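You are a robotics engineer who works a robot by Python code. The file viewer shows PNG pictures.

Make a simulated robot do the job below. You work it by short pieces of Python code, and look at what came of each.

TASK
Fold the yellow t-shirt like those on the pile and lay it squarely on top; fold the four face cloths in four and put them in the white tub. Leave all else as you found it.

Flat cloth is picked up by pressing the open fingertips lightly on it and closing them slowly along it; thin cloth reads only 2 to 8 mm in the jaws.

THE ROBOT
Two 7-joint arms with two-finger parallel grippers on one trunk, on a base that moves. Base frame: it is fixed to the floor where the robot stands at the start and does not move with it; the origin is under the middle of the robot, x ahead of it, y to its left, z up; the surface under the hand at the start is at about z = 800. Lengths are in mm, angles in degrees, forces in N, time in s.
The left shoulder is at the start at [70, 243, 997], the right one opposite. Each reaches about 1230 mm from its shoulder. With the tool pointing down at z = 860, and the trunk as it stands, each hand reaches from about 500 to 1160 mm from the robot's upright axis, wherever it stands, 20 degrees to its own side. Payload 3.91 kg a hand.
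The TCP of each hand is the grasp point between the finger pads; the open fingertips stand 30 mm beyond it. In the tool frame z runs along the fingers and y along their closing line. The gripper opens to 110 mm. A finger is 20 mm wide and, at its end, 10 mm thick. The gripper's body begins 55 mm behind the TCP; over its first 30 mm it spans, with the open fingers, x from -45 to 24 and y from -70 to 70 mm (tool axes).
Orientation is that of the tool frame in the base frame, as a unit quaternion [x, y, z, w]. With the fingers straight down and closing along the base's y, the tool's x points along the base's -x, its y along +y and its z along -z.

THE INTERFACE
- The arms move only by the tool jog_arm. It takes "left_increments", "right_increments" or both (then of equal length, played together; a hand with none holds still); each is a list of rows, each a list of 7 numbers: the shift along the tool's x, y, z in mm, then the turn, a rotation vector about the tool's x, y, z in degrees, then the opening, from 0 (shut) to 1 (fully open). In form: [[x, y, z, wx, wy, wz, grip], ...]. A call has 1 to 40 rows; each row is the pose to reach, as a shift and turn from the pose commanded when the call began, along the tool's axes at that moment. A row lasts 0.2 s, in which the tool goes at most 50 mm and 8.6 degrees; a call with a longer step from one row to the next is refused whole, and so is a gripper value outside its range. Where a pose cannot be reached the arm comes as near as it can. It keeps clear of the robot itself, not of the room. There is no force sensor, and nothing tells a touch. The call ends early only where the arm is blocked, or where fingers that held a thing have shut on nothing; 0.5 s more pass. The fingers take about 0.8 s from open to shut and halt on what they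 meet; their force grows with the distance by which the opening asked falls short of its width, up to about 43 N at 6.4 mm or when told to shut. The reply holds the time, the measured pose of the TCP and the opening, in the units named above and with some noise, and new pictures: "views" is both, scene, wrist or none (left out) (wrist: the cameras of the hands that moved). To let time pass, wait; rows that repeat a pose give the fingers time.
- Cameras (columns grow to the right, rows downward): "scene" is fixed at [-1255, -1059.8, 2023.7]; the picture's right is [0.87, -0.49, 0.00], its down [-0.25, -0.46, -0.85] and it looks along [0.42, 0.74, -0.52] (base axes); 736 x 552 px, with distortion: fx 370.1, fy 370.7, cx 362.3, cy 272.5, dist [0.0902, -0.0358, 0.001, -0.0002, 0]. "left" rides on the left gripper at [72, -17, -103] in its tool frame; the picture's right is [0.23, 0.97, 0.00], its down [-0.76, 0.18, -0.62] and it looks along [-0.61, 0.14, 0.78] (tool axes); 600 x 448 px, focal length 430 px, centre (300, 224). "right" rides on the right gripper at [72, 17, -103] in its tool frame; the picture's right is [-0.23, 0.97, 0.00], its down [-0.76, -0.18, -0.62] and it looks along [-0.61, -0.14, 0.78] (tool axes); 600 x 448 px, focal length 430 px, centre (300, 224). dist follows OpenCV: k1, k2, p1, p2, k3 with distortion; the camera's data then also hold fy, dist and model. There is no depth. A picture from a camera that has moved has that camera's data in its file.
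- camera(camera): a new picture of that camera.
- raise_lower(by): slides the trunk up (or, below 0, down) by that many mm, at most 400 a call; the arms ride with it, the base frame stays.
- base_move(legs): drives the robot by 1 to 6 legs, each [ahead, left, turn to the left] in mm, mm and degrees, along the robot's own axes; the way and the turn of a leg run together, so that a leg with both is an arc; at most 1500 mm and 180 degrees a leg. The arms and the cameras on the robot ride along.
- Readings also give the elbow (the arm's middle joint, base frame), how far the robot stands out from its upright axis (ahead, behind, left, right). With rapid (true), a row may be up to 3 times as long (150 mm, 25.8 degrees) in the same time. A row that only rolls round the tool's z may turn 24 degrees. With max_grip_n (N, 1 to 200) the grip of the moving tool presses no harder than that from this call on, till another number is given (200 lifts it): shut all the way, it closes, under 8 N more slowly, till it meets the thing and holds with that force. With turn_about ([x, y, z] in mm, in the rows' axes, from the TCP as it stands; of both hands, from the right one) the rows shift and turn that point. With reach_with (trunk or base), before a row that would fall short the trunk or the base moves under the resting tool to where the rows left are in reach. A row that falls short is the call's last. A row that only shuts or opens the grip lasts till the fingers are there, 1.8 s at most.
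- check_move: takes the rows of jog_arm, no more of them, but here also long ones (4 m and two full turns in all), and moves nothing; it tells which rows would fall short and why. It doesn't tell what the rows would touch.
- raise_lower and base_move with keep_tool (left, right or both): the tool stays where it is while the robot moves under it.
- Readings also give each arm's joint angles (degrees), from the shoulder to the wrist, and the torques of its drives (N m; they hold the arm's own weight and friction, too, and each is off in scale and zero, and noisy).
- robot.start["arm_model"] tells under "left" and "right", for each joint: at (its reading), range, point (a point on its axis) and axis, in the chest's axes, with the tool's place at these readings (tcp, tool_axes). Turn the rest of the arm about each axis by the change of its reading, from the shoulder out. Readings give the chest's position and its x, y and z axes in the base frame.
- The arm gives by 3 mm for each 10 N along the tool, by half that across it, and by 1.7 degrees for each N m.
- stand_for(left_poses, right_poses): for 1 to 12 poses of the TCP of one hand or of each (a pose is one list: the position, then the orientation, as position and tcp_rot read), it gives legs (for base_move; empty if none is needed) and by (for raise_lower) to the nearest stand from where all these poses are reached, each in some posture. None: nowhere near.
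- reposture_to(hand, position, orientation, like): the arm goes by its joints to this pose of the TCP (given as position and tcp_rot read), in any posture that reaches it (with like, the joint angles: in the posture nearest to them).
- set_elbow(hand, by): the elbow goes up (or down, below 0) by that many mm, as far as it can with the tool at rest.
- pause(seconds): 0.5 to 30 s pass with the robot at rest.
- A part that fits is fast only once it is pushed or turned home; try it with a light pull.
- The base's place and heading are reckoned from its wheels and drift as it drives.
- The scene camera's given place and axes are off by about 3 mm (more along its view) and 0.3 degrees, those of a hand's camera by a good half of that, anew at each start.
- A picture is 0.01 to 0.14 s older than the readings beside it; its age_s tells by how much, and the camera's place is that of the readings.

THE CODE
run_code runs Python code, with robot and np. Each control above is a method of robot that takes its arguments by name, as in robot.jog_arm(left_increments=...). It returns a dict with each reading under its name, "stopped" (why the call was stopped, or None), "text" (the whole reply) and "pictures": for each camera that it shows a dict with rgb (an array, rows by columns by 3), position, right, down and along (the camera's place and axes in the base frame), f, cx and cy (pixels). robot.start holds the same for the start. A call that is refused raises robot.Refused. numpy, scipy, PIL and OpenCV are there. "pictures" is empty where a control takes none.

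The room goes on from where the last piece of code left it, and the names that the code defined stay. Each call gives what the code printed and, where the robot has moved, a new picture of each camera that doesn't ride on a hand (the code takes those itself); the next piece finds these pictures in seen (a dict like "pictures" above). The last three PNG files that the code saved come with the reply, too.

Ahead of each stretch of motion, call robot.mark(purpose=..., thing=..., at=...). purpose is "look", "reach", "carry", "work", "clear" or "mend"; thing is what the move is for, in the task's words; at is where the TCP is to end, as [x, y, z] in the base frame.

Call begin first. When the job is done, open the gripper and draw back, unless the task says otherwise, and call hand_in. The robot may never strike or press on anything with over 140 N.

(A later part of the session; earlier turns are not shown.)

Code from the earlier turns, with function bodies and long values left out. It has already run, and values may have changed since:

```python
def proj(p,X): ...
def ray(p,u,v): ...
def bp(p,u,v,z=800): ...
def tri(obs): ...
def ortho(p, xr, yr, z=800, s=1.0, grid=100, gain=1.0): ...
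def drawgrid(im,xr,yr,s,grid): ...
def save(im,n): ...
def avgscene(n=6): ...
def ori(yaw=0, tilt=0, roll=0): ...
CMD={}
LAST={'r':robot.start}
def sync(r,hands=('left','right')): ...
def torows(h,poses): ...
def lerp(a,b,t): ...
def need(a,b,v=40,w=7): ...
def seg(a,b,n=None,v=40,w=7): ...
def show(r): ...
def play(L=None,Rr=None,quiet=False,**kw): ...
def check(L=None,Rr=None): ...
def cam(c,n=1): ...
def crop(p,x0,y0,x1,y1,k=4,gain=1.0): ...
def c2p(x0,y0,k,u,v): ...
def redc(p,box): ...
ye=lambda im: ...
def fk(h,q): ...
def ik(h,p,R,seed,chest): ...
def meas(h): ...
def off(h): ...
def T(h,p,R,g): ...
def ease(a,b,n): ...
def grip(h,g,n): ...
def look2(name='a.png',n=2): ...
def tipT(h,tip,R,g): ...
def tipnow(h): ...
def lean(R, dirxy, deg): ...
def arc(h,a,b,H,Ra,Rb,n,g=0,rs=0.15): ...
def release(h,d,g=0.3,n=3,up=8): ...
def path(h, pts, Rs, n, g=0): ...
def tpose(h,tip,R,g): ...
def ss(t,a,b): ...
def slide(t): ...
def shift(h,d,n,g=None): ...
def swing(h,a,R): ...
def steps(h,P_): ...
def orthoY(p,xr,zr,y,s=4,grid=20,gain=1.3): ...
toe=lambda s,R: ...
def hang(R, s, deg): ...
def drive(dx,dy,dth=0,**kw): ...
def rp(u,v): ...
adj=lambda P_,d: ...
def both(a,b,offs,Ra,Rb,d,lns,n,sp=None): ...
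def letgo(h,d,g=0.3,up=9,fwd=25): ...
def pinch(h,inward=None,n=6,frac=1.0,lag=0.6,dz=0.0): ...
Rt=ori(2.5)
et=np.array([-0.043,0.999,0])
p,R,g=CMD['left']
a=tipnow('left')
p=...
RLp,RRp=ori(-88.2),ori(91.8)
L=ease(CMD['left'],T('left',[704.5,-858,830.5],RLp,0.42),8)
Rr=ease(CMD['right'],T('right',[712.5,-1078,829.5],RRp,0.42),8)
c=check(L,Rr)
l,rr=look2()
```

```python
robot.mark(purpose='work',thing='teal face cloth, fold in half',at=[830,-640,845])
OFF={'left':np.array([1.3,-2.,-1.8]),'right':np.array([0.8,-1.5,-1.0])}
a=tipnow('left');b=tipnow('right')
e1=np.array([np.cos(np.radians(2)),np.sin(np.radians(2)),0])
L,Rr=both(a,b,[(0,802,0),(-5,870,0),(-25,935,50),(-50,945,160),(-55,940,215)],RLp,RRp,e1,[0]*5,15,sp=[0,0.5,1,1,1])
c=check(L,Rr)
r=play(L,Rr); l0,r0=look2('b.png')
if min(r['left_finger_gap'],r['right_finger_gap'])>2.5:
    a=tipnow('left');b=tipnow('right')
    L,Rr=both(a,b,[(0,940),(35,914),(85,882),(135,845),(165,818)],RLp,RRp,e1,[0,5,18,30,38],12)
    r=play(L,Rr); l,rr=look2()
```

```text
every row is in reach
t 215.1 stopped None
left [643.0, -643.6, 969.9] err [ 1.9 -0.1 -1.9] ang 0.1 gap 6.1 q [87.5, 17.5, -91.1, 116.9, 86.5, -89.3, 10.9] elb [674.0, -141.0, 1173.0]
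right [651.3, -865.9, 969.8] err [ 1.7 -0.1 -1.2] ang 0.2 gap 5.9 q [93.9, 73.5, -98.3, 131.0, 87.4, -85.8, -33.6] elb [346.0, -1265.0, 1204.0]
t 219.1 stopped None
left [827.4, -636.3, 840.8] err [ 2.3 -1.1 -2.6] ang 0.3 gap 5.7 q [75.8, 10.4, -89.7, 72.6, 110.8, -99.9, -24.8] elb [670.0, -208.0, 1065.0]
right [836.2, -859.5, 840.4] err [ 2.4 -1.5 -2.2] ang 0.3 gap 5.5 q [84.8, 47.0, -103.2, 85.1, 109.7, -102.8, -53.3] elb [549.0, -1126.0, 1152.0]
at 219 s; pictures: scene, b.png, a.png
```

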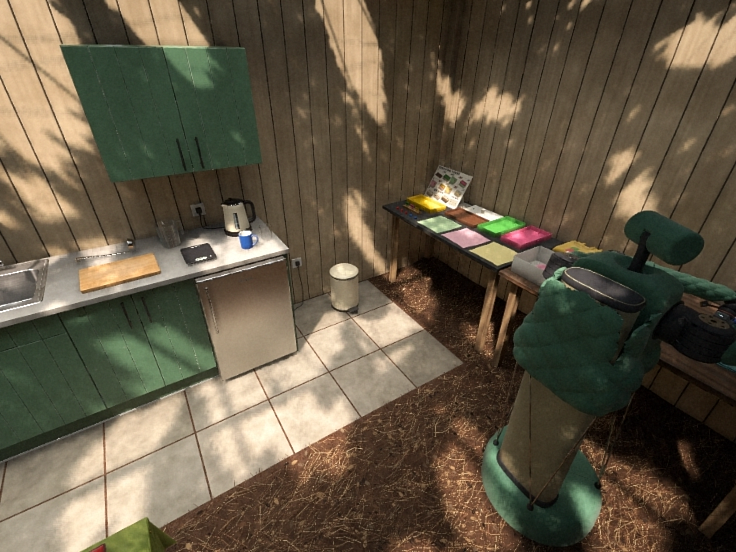

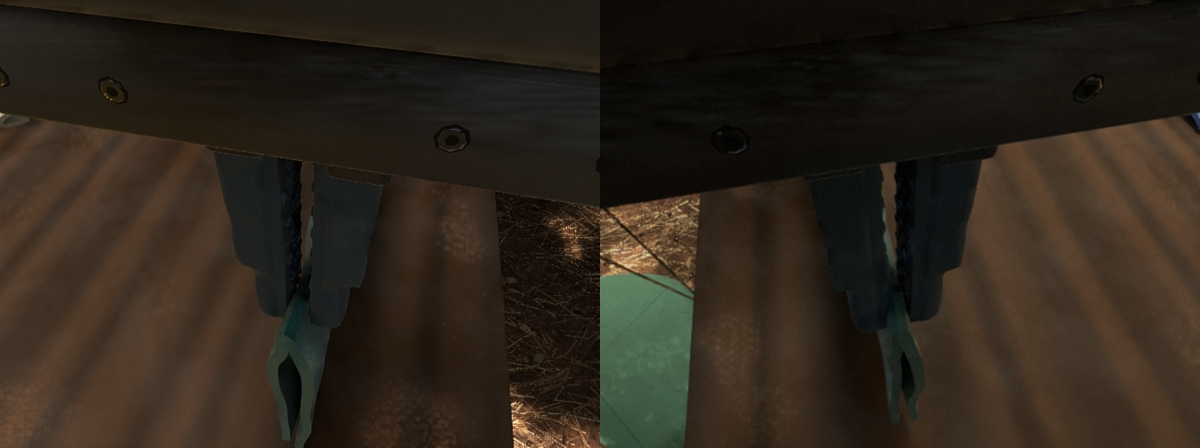

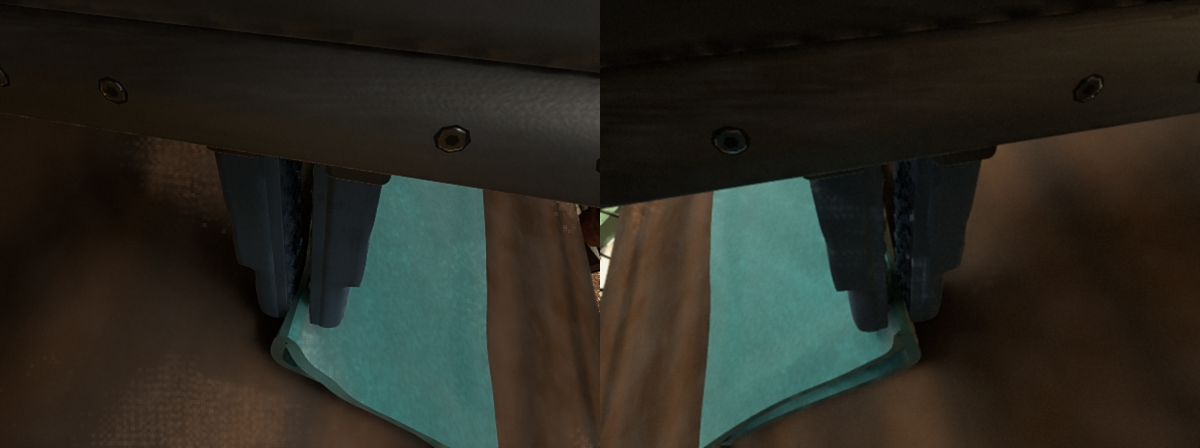

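```python
robot.mark(purpose='reach',thing='teal face cloth, middle of the doubled strip',at=[755,-750,836])
L=letgo('left',e1);Rr=letgo('right',e1)
L+=seg(L[-1],T('left',[675,-745,1020],ori(2),1),13); Rr+=seg(Rr[-1],T('right',[900,-1020,1030],ori(30),1),13)
print(steps('left',L)); c=check(L,Rr)
if 'every row is in reach' in c:
    r=play(L,Rr); l,rr=look2(n=3); RB=rr
    save(ortho(l,(620,880),(-920,-580),z=807,s=2.5,gain=1.5,grid=20),'c.png')
    save(ortho(rr,(880,1200),(-1130,-740),z=807,s=2.5,gain=1.3,grid=20),'b.png')
```

```text
(np.float64(19.193925592450825), np.float64(7.404947547048705))
every row is in reach
t 223.9 stopped None
left [674.3, -744.8, 1020.2] err [ 0.6 -1.8 -1.6] ang 0.2 gap 109.8 q [98.2, 6.7, -95.6, 104.8, 96.1, -83.4, 98.7] elb [685.0, -242.0, 1270.0]
right [899.9, -1020.3, 1030.3] err [ 0.7 -1.8 -0.7] ang 0.2 gap 110.0 q [100.5, 63.0, -100.6, 91.6, 94.1, -88.1, -1.2] elb [432.0, -1221.0, 1240.0]
at 224 s; pictures: scene, a.png, c.png, b.png
```

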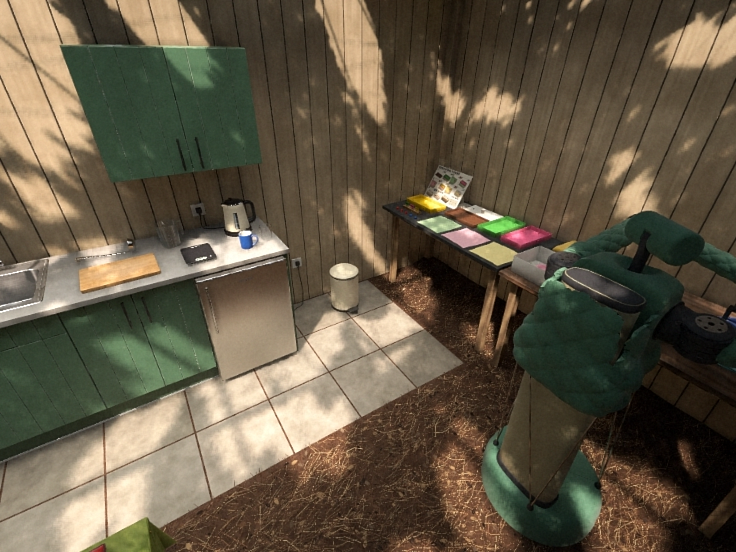

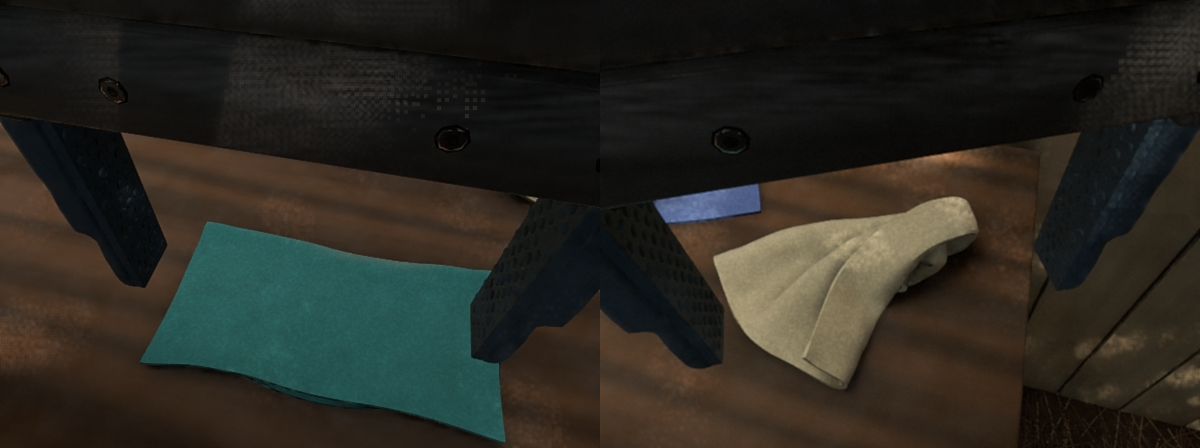

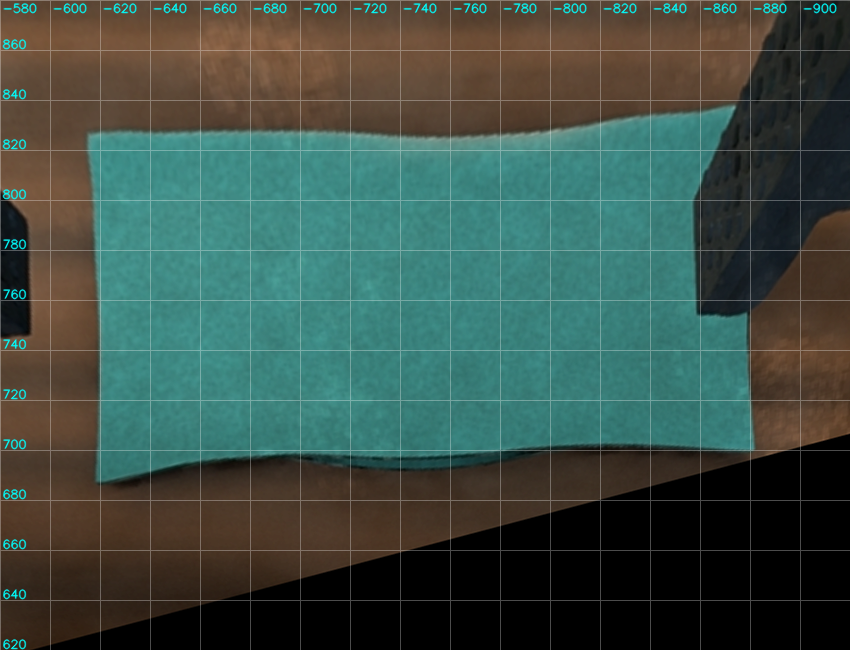

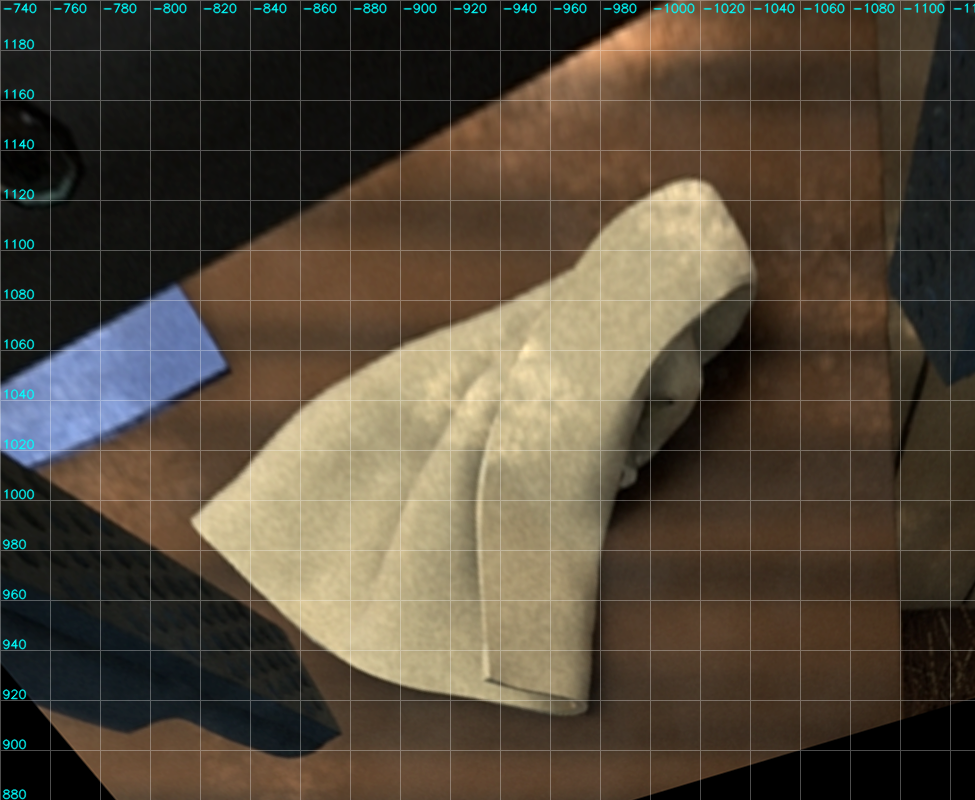

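```python
OFF['left']=off('left'); R2p=ori(2.0)
L=ease(CMD['left'],T('left',[760,-737,833.5],R2p,0.52),8)
r=play(L); l0=cam('left',2)
r=play(pinch('left',None,n=6,lag=0,dz=-0.5)); l=cam('left',2)
save(np.hstack([l0['rgb'][::-1,::-1],l['rgb'][::-1,::-1]]),'a.png')
```

```text
t 225.8 stopped None
left [759.6, -737.1, 836.4] err [ 0.2 -1.9  1.3] ang 0.3 gap 55.1 q [88.0, 5.4, -105.0, 92.5, 86.9, -74.8, 89.2] elb [690.0, -254.0, 1166.1]
right [899.0, -1020.1, 1031.6] err [-0.2 -1.6  0.6] ang 0.2 gap 110.0 q [100.7, 63.1, -100.6, 91.7, 94.2, -88.4, -1.2] elb [431.0, -1222.0, 1239.0]
t 228.5 stopped None
left [760.4, -736.9, 836.2] err [ 1.  -1.7  1.6] ang 0.3 gap 8.9 q [87.9, 5.5, -104.9, 92.5, 86.4, -74.6, 89.2] elb [689.0, -253.0, 1165.0]
right [899.5, -1020.1, 1031.1] err [ 0.3 -1.6  0.1] ang 0.2 gap 110.0 q [100.6, 63.0, -100.6, 91.6, 94.2, -88.3, -1.3] elb [432.0, -1221.0, 1239.0]
at 229 s; pictures: scene, a.png
```

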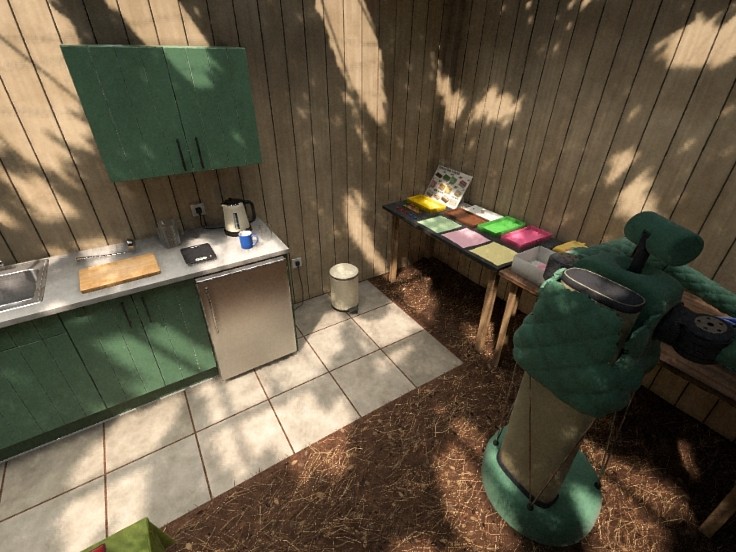

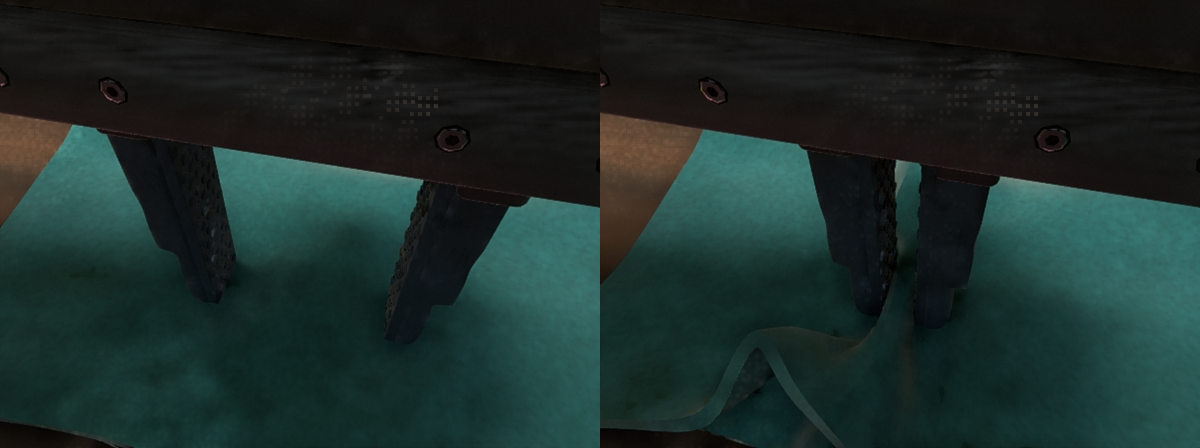

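```python
robot.mark(purpose='carry',thing='teal face cloth, folded in four, to the white tub',at=[675,80,876])
OFF['left']=np.array([0.8,-1.5,-1.8])
a=tipnow('left')
L=path('left',[a-[0,0,3],a+[0,0,70],a+[-5,10,160]],[R2p]*3,7)
r=play(L); l=cam('left',2); save(l['rgb'][::-1,::-1],'a.png')
```

```text
t 231.0 stopped None
left [756.1, -726.6, 995.9] err [ 1.4 -1.1 -2.1] ang 0.2 gap 8.6 q [96.5, 8.3, -97.3, 97.1, 95.0, -82.5, 89.4] elb [686.0, -227.0, 1253.0]
right [899.6, -1020.2, 1031.1] err [ 0.4 -1.7  0.1] ang 0.2 gap 110.0 q [100.6, 63.1, -100.6, 91.7, 94.1, -88.3, -1.2] elb [431.0, -1222.0, 1240.0]
at 231 s; pictures: scene, a.png
```

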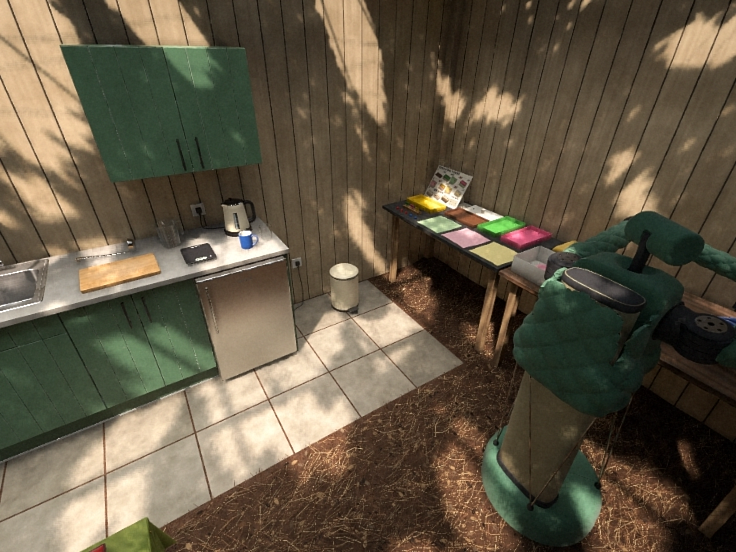

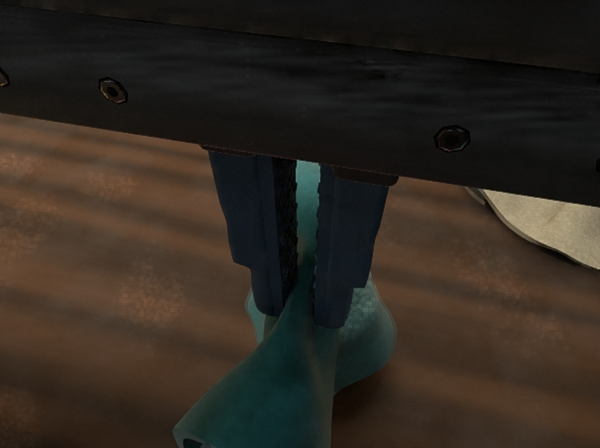

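```python
a=tipnow('left')
L=path('left',[a,[730,-450,1040],[690,-100,1075],[672,130,1075],[671,196,1055]],[R2p,R2p,Rt,Rt,Rt],22)
print(steps('left',L)); c=check(L)
r=play(L); l0=cam('left',2)
OFF['left']=off('left'); a=tipnow('left')
L=path('left',[a,[671,198,985],[671.5,192,940],[672.5,163,922],[674,127,893],[675.5,97,863],[676,80,847]],[Rt]*7,16)
c=check(L)
r=play(L); l=cam('left',2)
save(np.hstack([l0['rgb'][::-1,::-1],l['rgb'][::-1,::-1]]),'a.png')
```

```text
(np.float64(43.66264412432912), np.float64(0.06042998146417521))
every row is in reach
t 239.0 stopped None
left [670.8, 196.5, 1084.4] err [ 0.6 -1.  -2.4] ang 0.1 gap 8.6 q [101.5, 90.8, -92.2, 103.9, 92.0, -98.7, 15.3] elb [173.0, 268.0, 1200.1]
right [899.6, -1017.6, 1032.1] err [0.4 0.9 1.1] ang 0.2 gap 110.0 q [100.3, 62.9, -100.7, 91.0, 94.3, -88.0, -1.8] elb [433.0, -1221.0, 1239.0]
every row is in reach
t 243.2 stopped None
left [676.5, 79.5, 877.9] err [ 1.1 -1.5 -1.5] ang 0.0 gap 8.6 q [87.1, 85.9, -101.2, 112.5, 84.1, -76.6, 29.3] elb [218.0, 264.0, 1189.0]
right [899.6, -1018.5, 1031.7] err [0.4 0.  0.7] ang 0.2 gap 110.0 q [100.0, 63.0, -100.8, 91.0, 94.2, -87.6, -1.8] elb [432.0, -1221.0, 1242.0]
at 243 s; pictures: scene, a.png
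```

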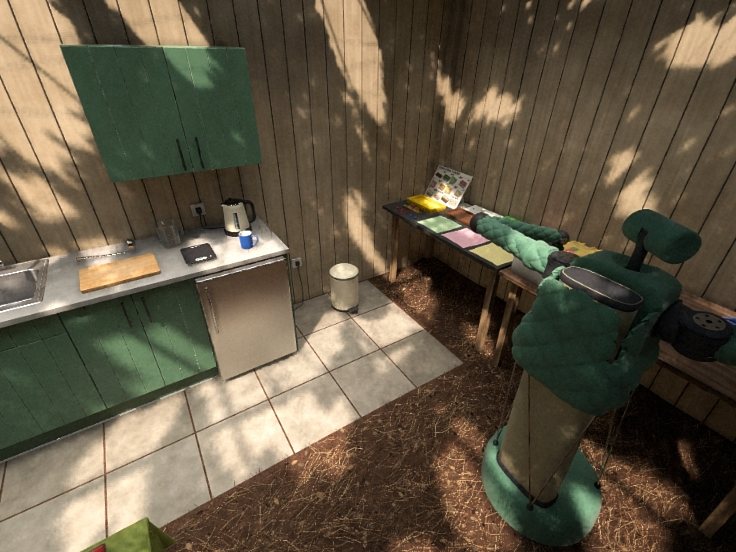

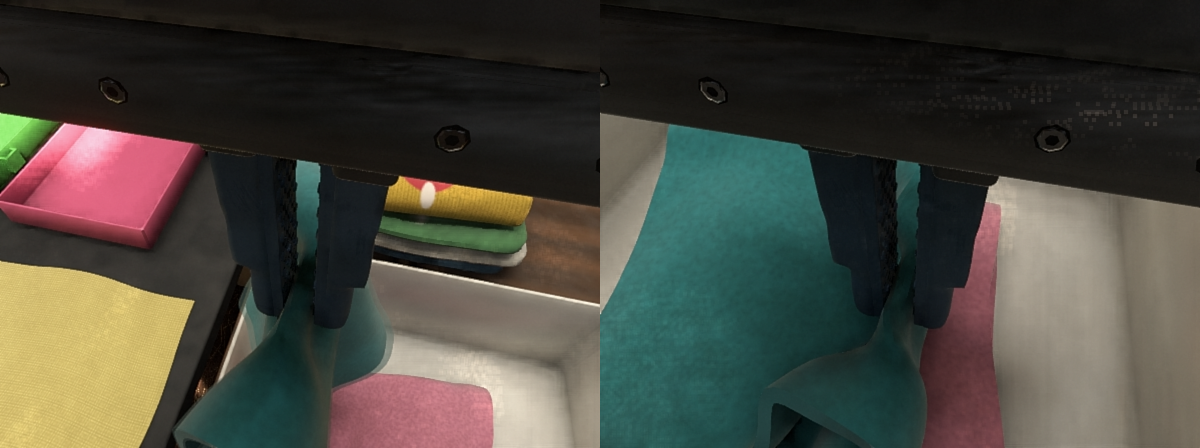

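```python
robot.mark(purpose='clear',thing='teal face cloth',at=[625,105,1030])
p,R,g=CMD['left']
L=seg(CMD['left'],[p-et*30+[0,0,8],R,0.5],6)
r=play(L+[L[-1]]); l0=cam('left',2)
save(l0['rgb'][::-1,::-1],'a.png')
```

```text
t 244.8 stopped None
left [677.8, 49.5, 885.7] err [ 1.1 -1.5 -1.7] ang 0.2 gap 54.5 q [86.9, 84.6, -100.3, 114.7, 83.9, -77.9, 32.8] elb [231.0, 262.0, 1189.0]
right [899.6, -1018.5, 1031.6] err [0.4 0.  0.6] ang 0.2 gap 110.0 q [100.0, 63.0, -100.8, 91.1, 94.2, -87.6, -1.8] elb [432.0, -1221.0, 1242.0]
at 245 s; pictures: scene, a.png
```

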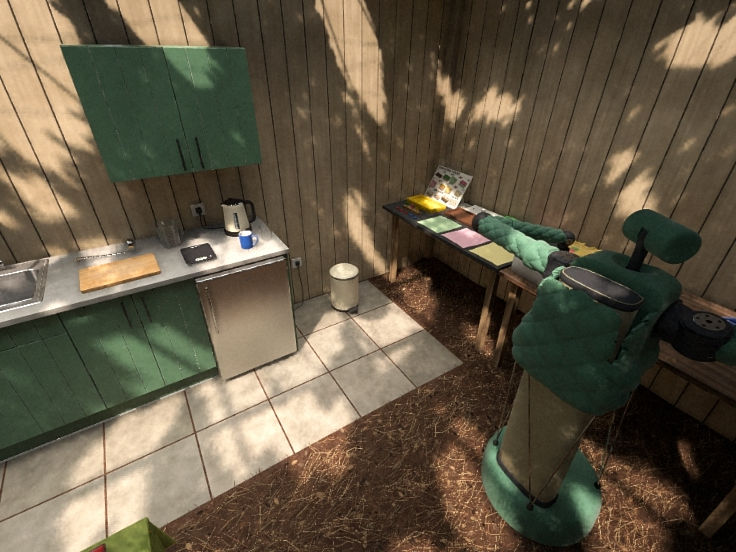

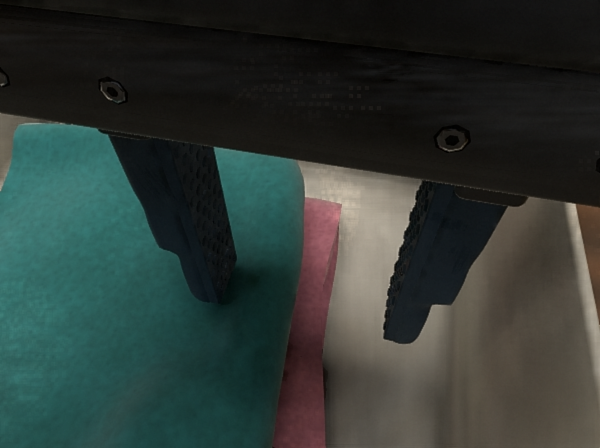

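```python
p,R,g=CMD['left']
L=seg(CMD['left'],[p+[0,12,75],R,0.7],3); L+=seg(L[-1],T('left',[615,100,1035],ori(-12,4),1),4)
r=play(L); l=cam('left',3); LT2=l; save(l['rgb'][::-1,::-1],'a.png')
save(ortho(l,(540,820),(-40,280),z=842,s=2.5,gain=1.2,grid=20),'c.png')
```

```text
t 246.7 stopped None
left [615.2, 100.1, 1035.5] err [ 0.8 -0.9 -1.9] ang 0.4 gap 110.0 q [92.6, 93.3, -89.1, 118.1, 92.1, -96.5, 12.2] elb [149.9, 269.0, 1201.0]
right [899.3, -1018.6, 1032.0] err [ 0.1 -0.1  1. ] ang 0.2 gap 110.0 q [100.0, 62.9, -100.8, 90.9, 94.2, -87.6, -1.9] elb [433.0, -1221.0, 1242.0]
at 247 s; pictures: scene, a.png, c.png
```

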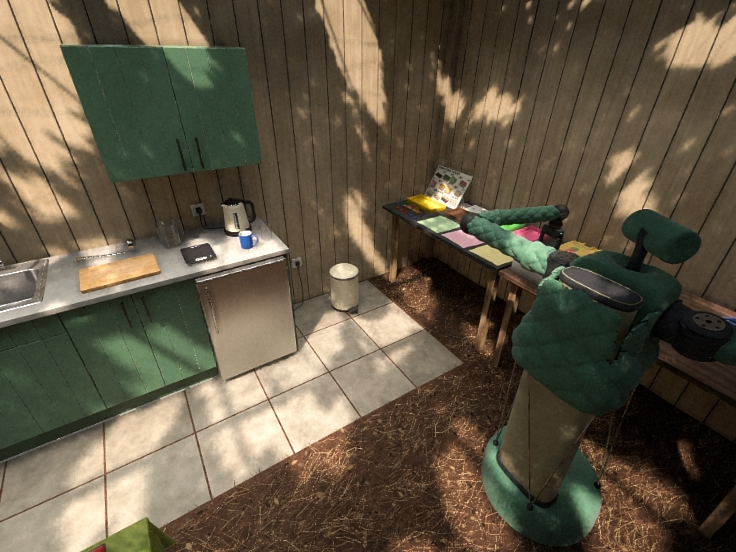

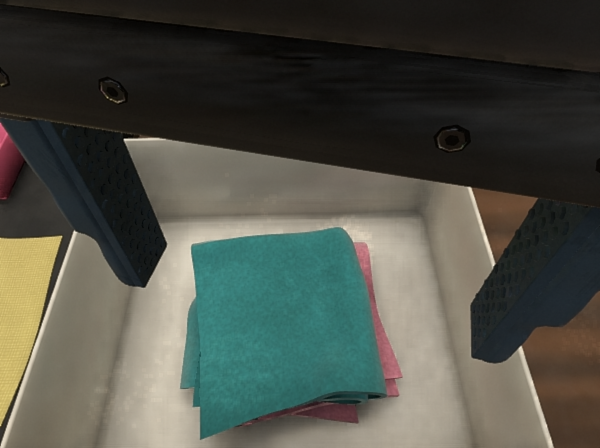

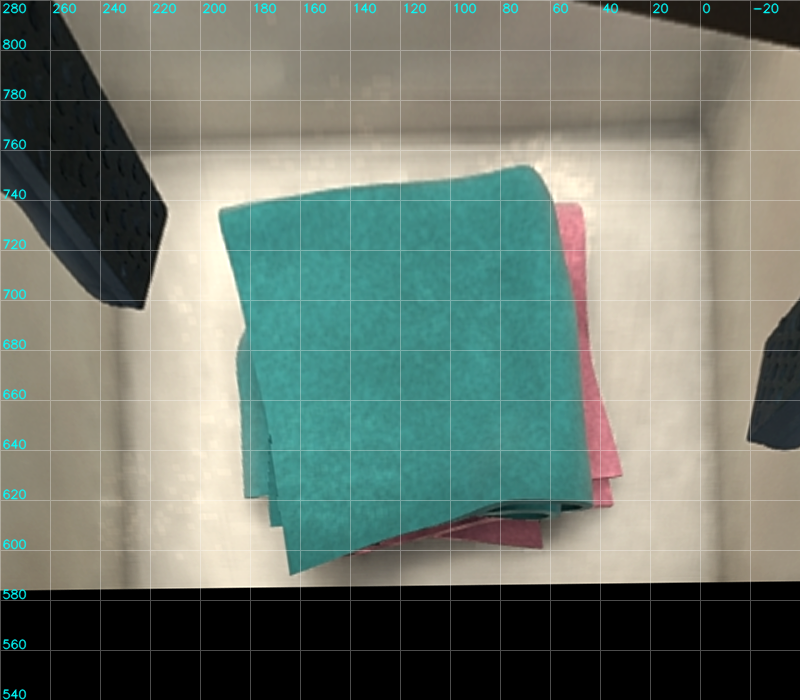

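```python
robot.mark(purpose='reach',thing='blue face cloth, free corner',at=[1063,-805,833])
a=tipnow('left')
L=path('left',[a,[720,-200,1010],[900,-520,980]],[CMD['left'][1],ori(-30),ori(-50)],16,g=0.8)
Rr=seg(CMD['right'],T('right',[1065,-815,940],ori(119),0.33),16)
print(steps('left',L)); c=check(L,Rr)
if 'every row is in reach' in c:
    r=play(L,Rr); l,rr=look2(n=3)
    save(np.hstack([ortho(l,(940,1160),(-860,-560),z=804,s=2.4,gain=1.2,grid=20),ortho(rr,(940,1160),(-860,-560),z=804,s=2.4,gain=1.2,grid=20)]),'c.png')
```

```text
(np.float64(43.57845114870129), np.float64(2.483231662562095))
every row is in reach
t 251.1 stopped None
left [901.5, -520.4, 1009.9] err [ 2.1 -1.4 -2.5] ang 0.1 gap 88.0 q [92.5, 24.7, -92.6, 91.8, 91.5, -88.1, 16.5] elb [653.0, -76.0, 1223.0]
right [1065.9, -816.1, 939.2] err [ 1.7 -2.6 -1.8] ang 0.3 gap 35.9 q [91.0, 36.4, -99.1, 68.2, 93.3, -82.0, -86.7] elb [613.0, -1045.0, 1205.0]
at 251 s; pictures: scene, a.png, c.png
```

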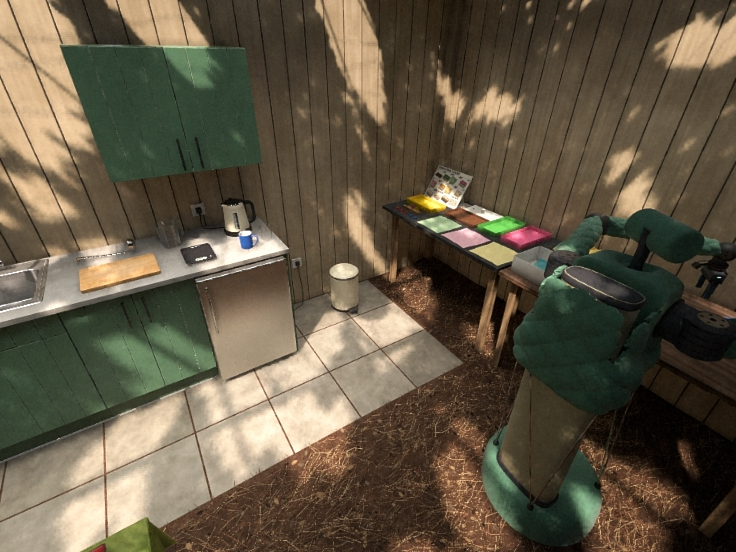

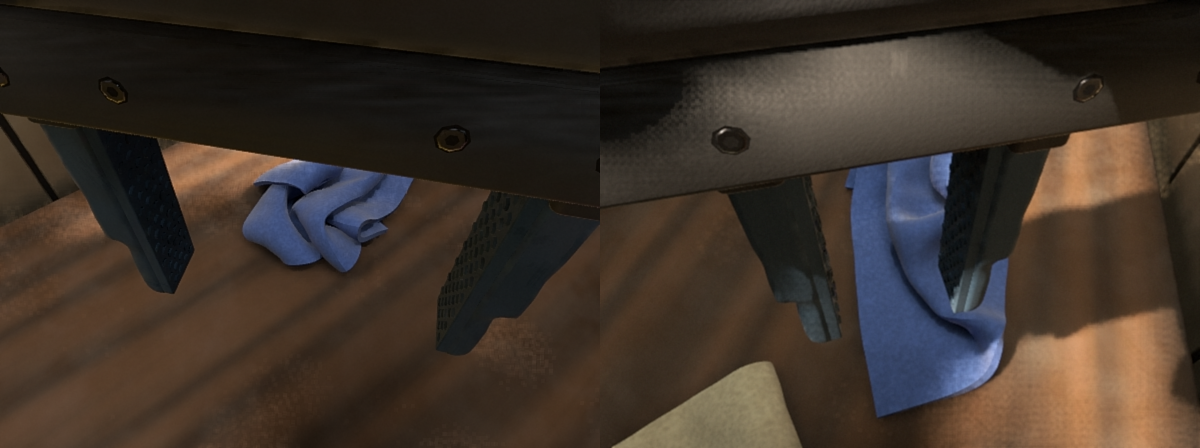

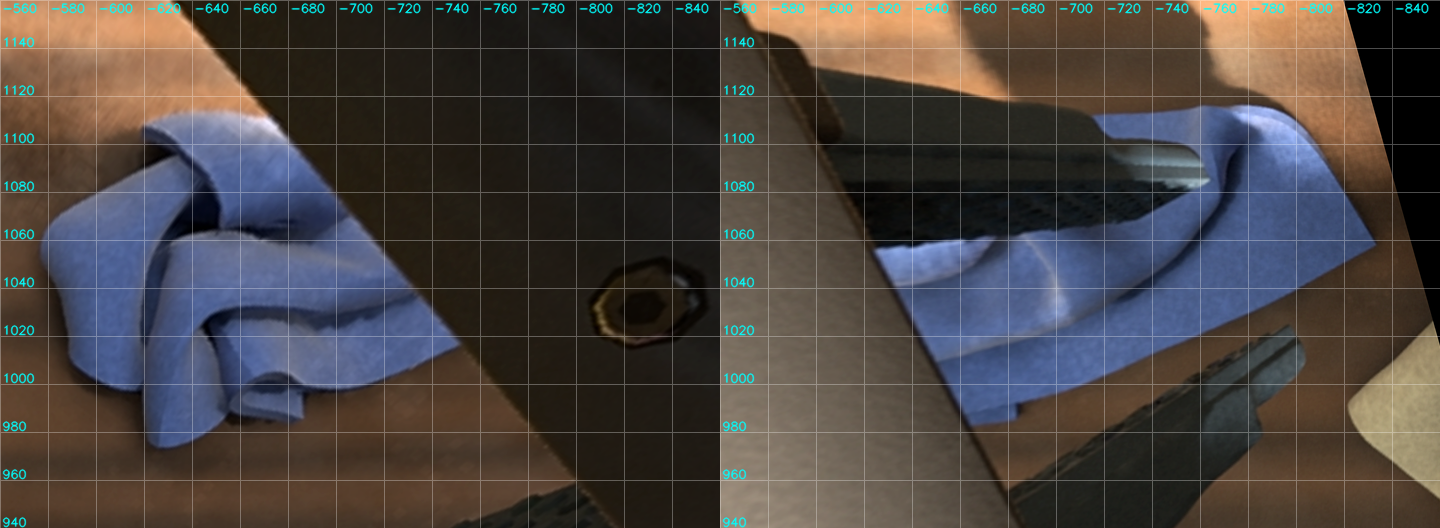

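```python
OFF={'left':off('left'),'right':off('right')}
RA=ori(118); nA=np.array([0.88,0.47,0])
Rr=ease(CMD['right'],T('right',[1070.5,-809,829.5],RA,38/110),6)
r=play(None,Rr); r0=cam('right',2)
r=play(None,pinch('right',nA,n=5,frac=0.6,lag=0.3,dz=-0.3)); rr=cam('right',2)
save(np.hstack([r0['rgb'][::-1,::-1],rr['rgb'][::-1,::-1]]),'a.png')
```

```text
t 253.2 stopped None
left [901.5, -520.5, 1009.8] err [ 2.1 -1.5 -2.6] ang 0.1 gap 88.0 q [92.4, 24.6, -92.6, 91.6, 91.5, -88.0, 16.4] elb [653.0, -77.0, 1223.0]
right [1071.4, -808.8, 832.4] err [ 2.6 -2.4  1.1] ang 0.3 gap 35.5 q [84.2, 33.7, -99.3, 63.5, 91.0, -75.9, -87.2] elb [623.0, -1024.0, 1149.0]
t 254.6 stopped None
left [901.3, -520.5, 1010.1] err [ 1.9 -1.5 -2.3] ang 0.1 gap 88.0 q [92.4, 24.6, -92.6, 91.5, 91.5, -88.0, 16.4] elb [654.0, -76.9, 1223.0]
right [1079.8, -804.8, 832.7] err [ 2.  -3.2  1.7] ang 0.3 gap 4.2 q [83.9, 32.5, -98.9, 61.5, 91.1, -76.1, -88.0] elb [628.0, -1014.0, 1147.0]
at 255 s; pictures: scene, a.png
```

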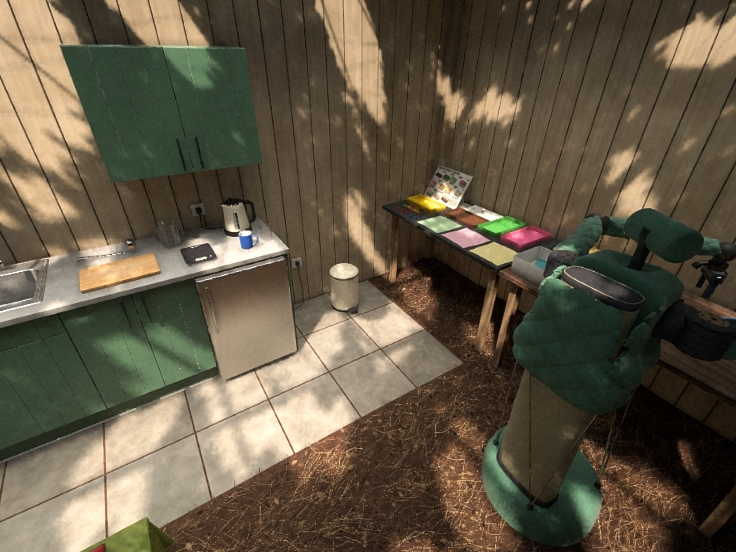

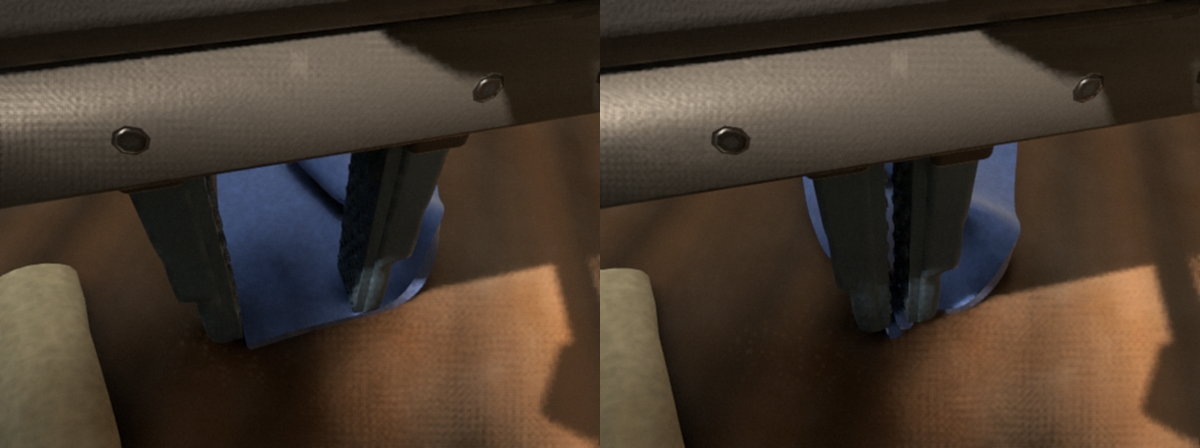

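```python
robot.mark(purpose='work',thing='blue face cloth, shake out by a corner',at=[950,-700,1230])
b=tipnow('right')
Rr=path('right',[b-[0,0,3],[1065,-770,900],[1010,-715,1050],[950,-700,1200]],[RA,RA,ori(110),ori(100)],16)
L=seg(CMD['left'],T('left',[790,-420,1090],ori(-60,-48),1),16)
c=check(L,Rr)
if 'every row is in reach' in c:
    r=play(L,Rr); r=robot.pause(seconds=1.0); LAST['r']=r; l,rr=look2(n=3); show(r)
```

```text
every row is in reach
t 259.0 stopped None
left [788.3, -420.0, 1091.0] err [ 0.4 -1.4 -1.5] ang 0.4 gap 109.1 q [83.0, 54.3, -78.6, 123.7, 80.7, -49.7, 11.3] elb [488.0, 148.0, 1165.0]
right [948.4, -699.0, 1231.1] err [ 0.1 -1.6 -0.7] ang 0.2 gap 4.0 q [108.7, 37.0, -93.5, 85.2, 103.9, -98.5, -50.6] elb [587.0, -1050.0, 1343.0]
t 260.1 stopped None
left [788.3, -420.1, 1090.8] err [ 0.4 -1.5 -1.7] ang 0.4 gap 109.1 q [83.0, 54.3, -78.6, 123.7, 80.7, -49.7, 11.3] elb [488.0, 148.0, 1165.0]
right [948.5, -699.0, 1231.0] err [ 0.2 -1.6 -0.8] ang 0.2 gap 4.0 q [108.7, 37.0, -93.5, 85.2, 103.9, -98.5, -50.6] elb [587.0, -1050.0, 1343.0]
at 260 s; pictures: scene, a.png
```

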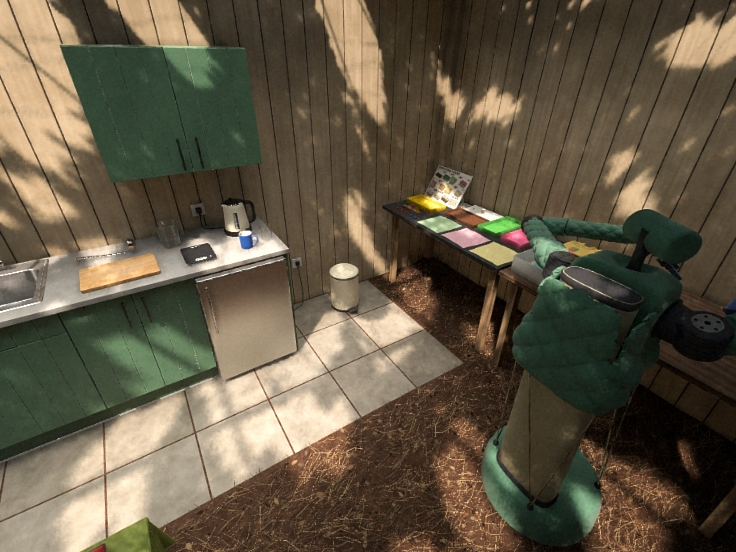

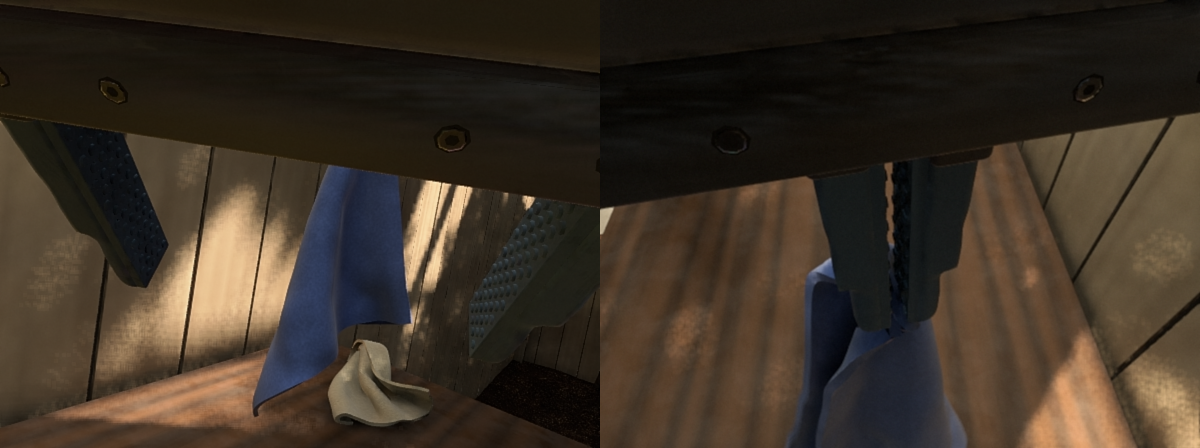

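```python
def fcrop(p,x0,y0,x1,y1,k=4,gain=1.0):
    q=dict(p); q['rgb']=np.ascontiguousarray(p['rgb'][::-1,::-1]); return crop(q,x0,y0,x1,y1,k,gain)
l=cam('left',6); rr=cam('right',6); LH1=l; RH1=rr
save(fcrop(l,220,150,460,440,4,1.9),'a.png'); save(fcrop(rr,150,220,420,448,4,1.7),'b.png')
print(l['position'],l['along'])
```

```text
[ 710.  -321.7 1107. ] [ 0.6188 -0.7819 -0.0753]
at 263 s; pictures: a.png, b.png
```

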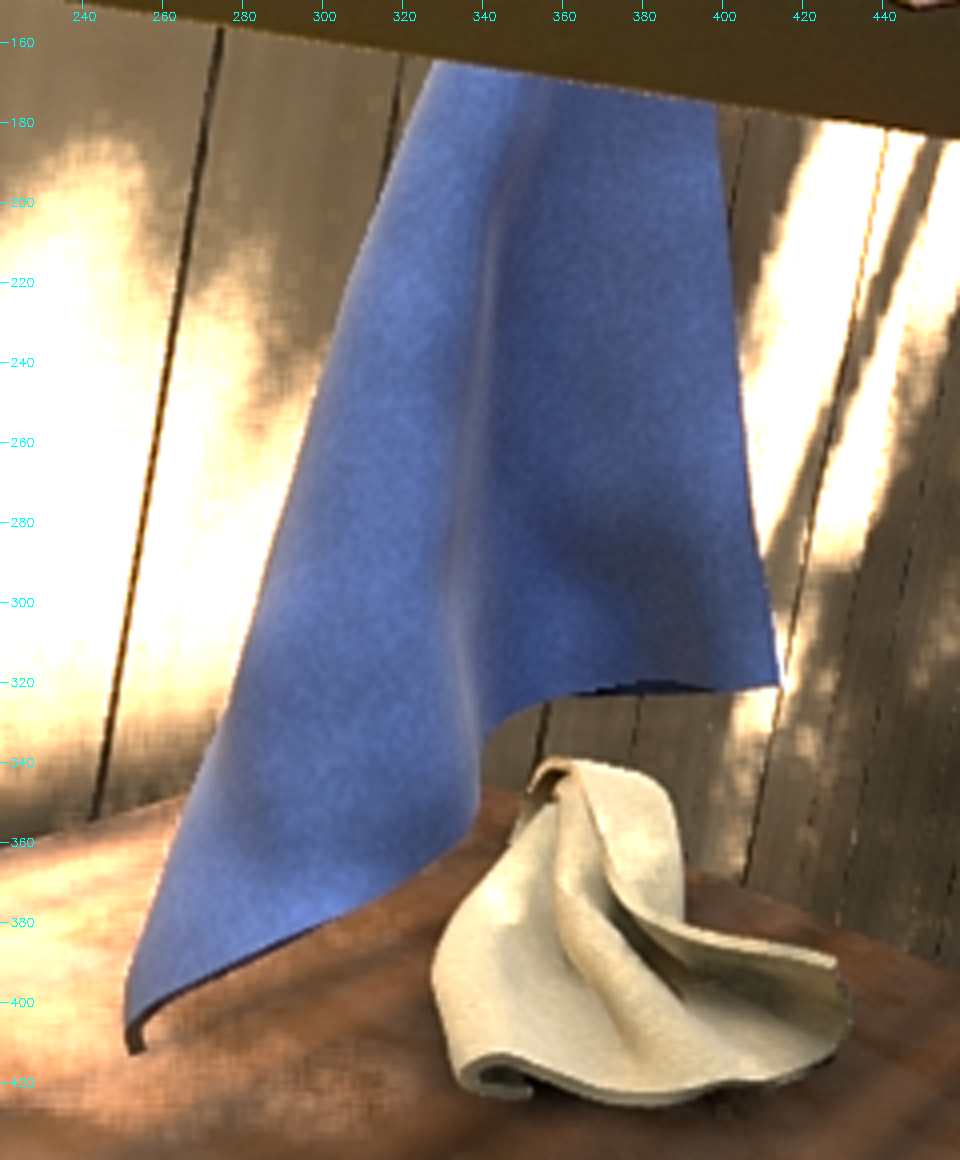

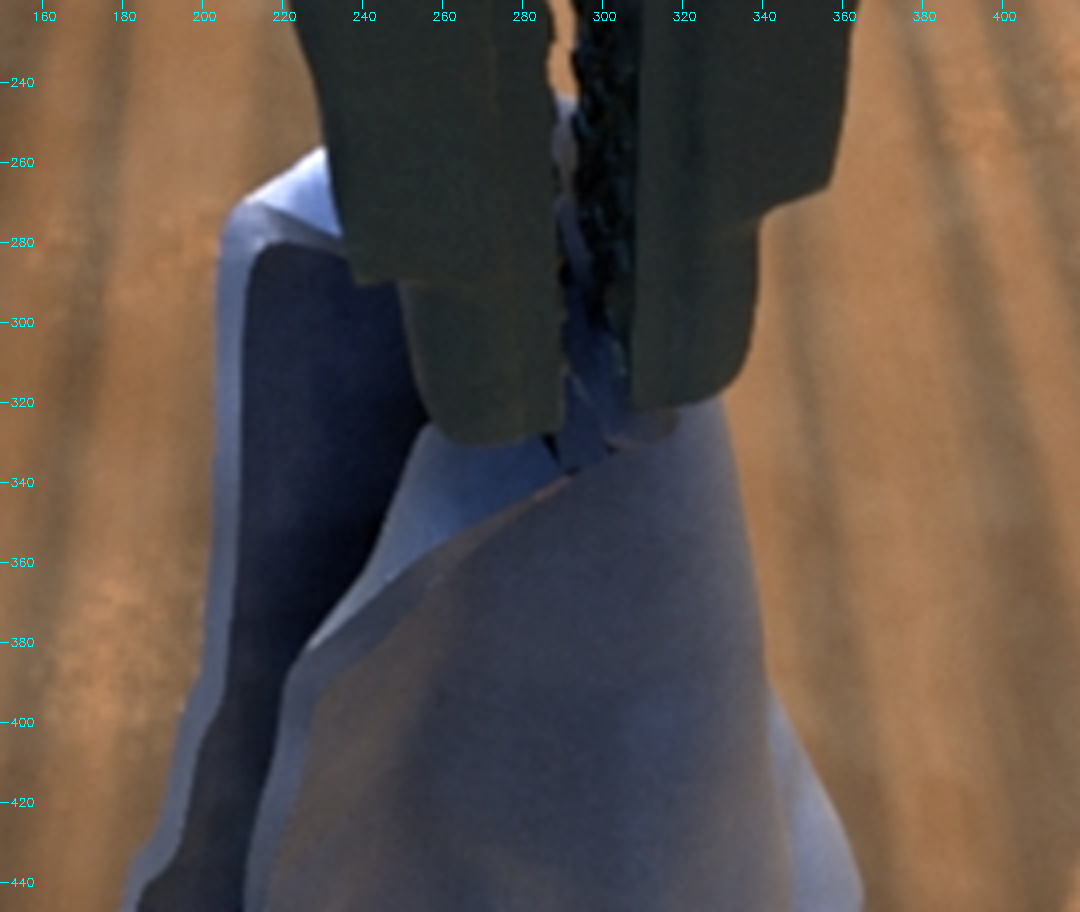

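```python
def fr(u,v): return 599-u,447-v
A=tipnow('right'); print('A',A)
d=ray(l,*fr(414,321))
for t in range(380,520,15):
    X=l['position']+d*t; q=proj(rr,X); print(t,X.round(),round(np.linalg.norm(X-A)),(599-q[0]).round(),(447-q[1]).round())
print('edge')
for uv in [(398,180),(404,240),(409,280)]:
    d=ray(l,*fr(*uv))
    for t in range(390,470,20):
        X=l['position']+d*t; q=proj(rr,X); print(uv,t,X.round(),(599-q[0]).round(),(447-q[1]).round())
```

```text
A [ 948.5845225  -698.99262153 1201.00011998]
380 [ 844. -665. 1016.] 215 153.0 386.0
395 [ 849. -679. 1012.] 214 159.0 407.0
410 [ 855. -692. 1008.] 214 165.0 428.0
425 [ 860. -706. 1005.] 215 171.0 450.0
440 [ 865. -720. 1001.] 217 178.0 473.0
455 [ 871. -733.  998.] 221 184.0 497.0
470 [ 876. -747.  994.] 225 191.0 522.0
485 [ 881. -760.  990.] 230 199.0 547.0
500 [ 886. -774.  987.] 235 207.0 574.0
515 [ 892. -787.  983.] 242 215.0 602.0
edge
(398, 180) 390 [ 884. -670. 1130.] 171.0 318.0
(398, 180) 410 [ 893. -688. 1131.] 185.0 349.0
(398, 180) 430 [ 902. -706. 1132.] 199.0 385.0
(398, 180) 450 [ 911. -723. 1134.] 216.0 425.0
(404, 240) 390 [ 871. -676. 1079.] 167.0 367.0
(404, 240) 410 [ 879. -694. 1078.] 178.0 398.0
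(404, 240) 430 [ 887. -712. 1076.] 190.0 432.0
(404, 240) 450 [ 896. -730. 1075.] 203.0 469.0
(409, 280) 390 [ 860. -677. 1046.] 162.0 387.0
(409, 280) 410 [ 867. -695. 1043.] 171.0 417.0
(409, 280) 430 [ 875. -713. 1040.] 181.0 449.0
(409, 280) 450 [ 883. -731. 1036.] 192.0 483.0
at 263 s; pictures: none, as the robot has not moved
```

```python
B=np.array([862,-712,1003.]); up=np.array([0.31,0.03,0.95]); up/=np.linalg.norm(up)
f0=np.cross([0,1,0],up); f0/=np.linalg.norm(f0); s0=np.cross(up,f0)
for phi in (-20,-10,0,10,20,30,40):
    dd=np.cos(np.radians(phi))*f0+np.sin(np.radians(phi))*s0
    print(phi,[np.round([599,447]-proj(l,B+dd*s)).tolist() for s in (30,60,90)])
OFF={'left':off('left'),'right':off('right')}
RG=ori(5,-72)
print(RG.apply([0,0,1]))
pre=B+up*18-RG.apply([0,0,1])*55
a=tipnow('left')
L=path('left',[a,[775,-600,1060],pre],[CMD['left'][1],ori(-20,-62),RG],12,g=0.4)
for i,p in enumerate(L): p[2]=1-0.6*min(1,(i+1)/8)
print(steps('left',L)); c=check(L)
```

```text
-20 [[392.0, 320.0], [372.0, 318.0], [354.0, 317.0]]
-10 [[388.0, 320.0], [365.0, 320.0], [344.0, 319.0]]
0 [[386.0, 321.0], [359.0, 321.0], [335.0, 321.0]]
10 [[384.0, 322.0], [355.0, 323.0], [328.0, 324.0]]
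20 [[382.0, 323.0], [352.0, 325.0], [323.0, 326.0]]
30 [[382.0, 324.0], [351.0, 326.0], [320.0, 329.0]]
40 [[383.0, 325.0], [351.0, 328.0], [320.0, 331.0]]
[ 0.94743746  0.08289004 -0.30901699]
(np.float64(27.67876989589112), np.float64(6.2267745586623695))
every row is in reach
at 263 s; pictures: scene
```

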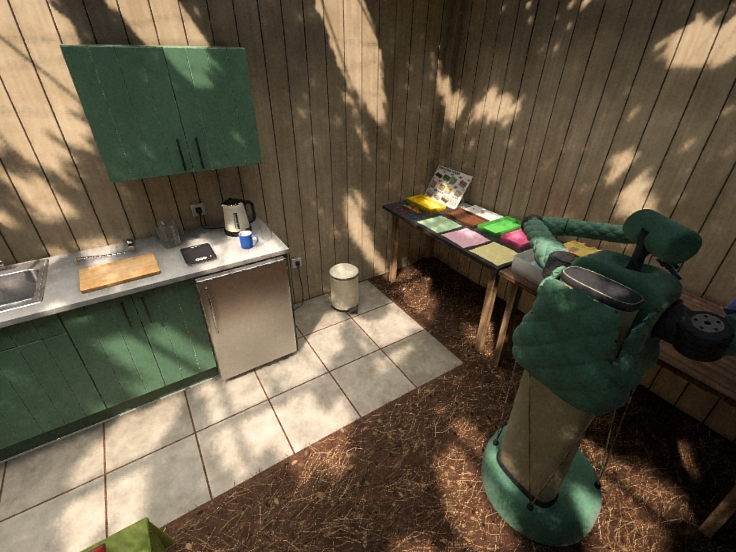

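```python
robot.mark(purpose='reach',thing='blue face cloth, second corner',at=[862,-712,1020])
r=play(L); l=cam('left',4); LH2=l; rr=cam('right',3)
save(fcrop(l,120,130,480,448,3,1.8),'a.png'); save(rr['rgb'][::-1,::-1],'b.png')
print(np.round([599,447]-proj(l,B)))
```

```text
t 266.6 stopped None
left [787.9, -719.5, 1045.9] err [ 1.3 -2.5 -2.2] ang 0.3 gap 44.3 q [74.8, 7.0, -86.6, 111.6, 2.4, -109.0, 88.5] elb [671.0, -240.0, 1060.0]
right [948.7, -701.8, 1230.5] err [ 0.4 -4.4 -1.3] ang 0.3 gap 4.0 q [108.8, 36.9, -93.5, 85.3, 103.9, -98.5, -50.4] elb [587.0, -1049.0, 1344.0]
[284. 394.]
at 267 s; pictures: scene, a.png, b.png
```

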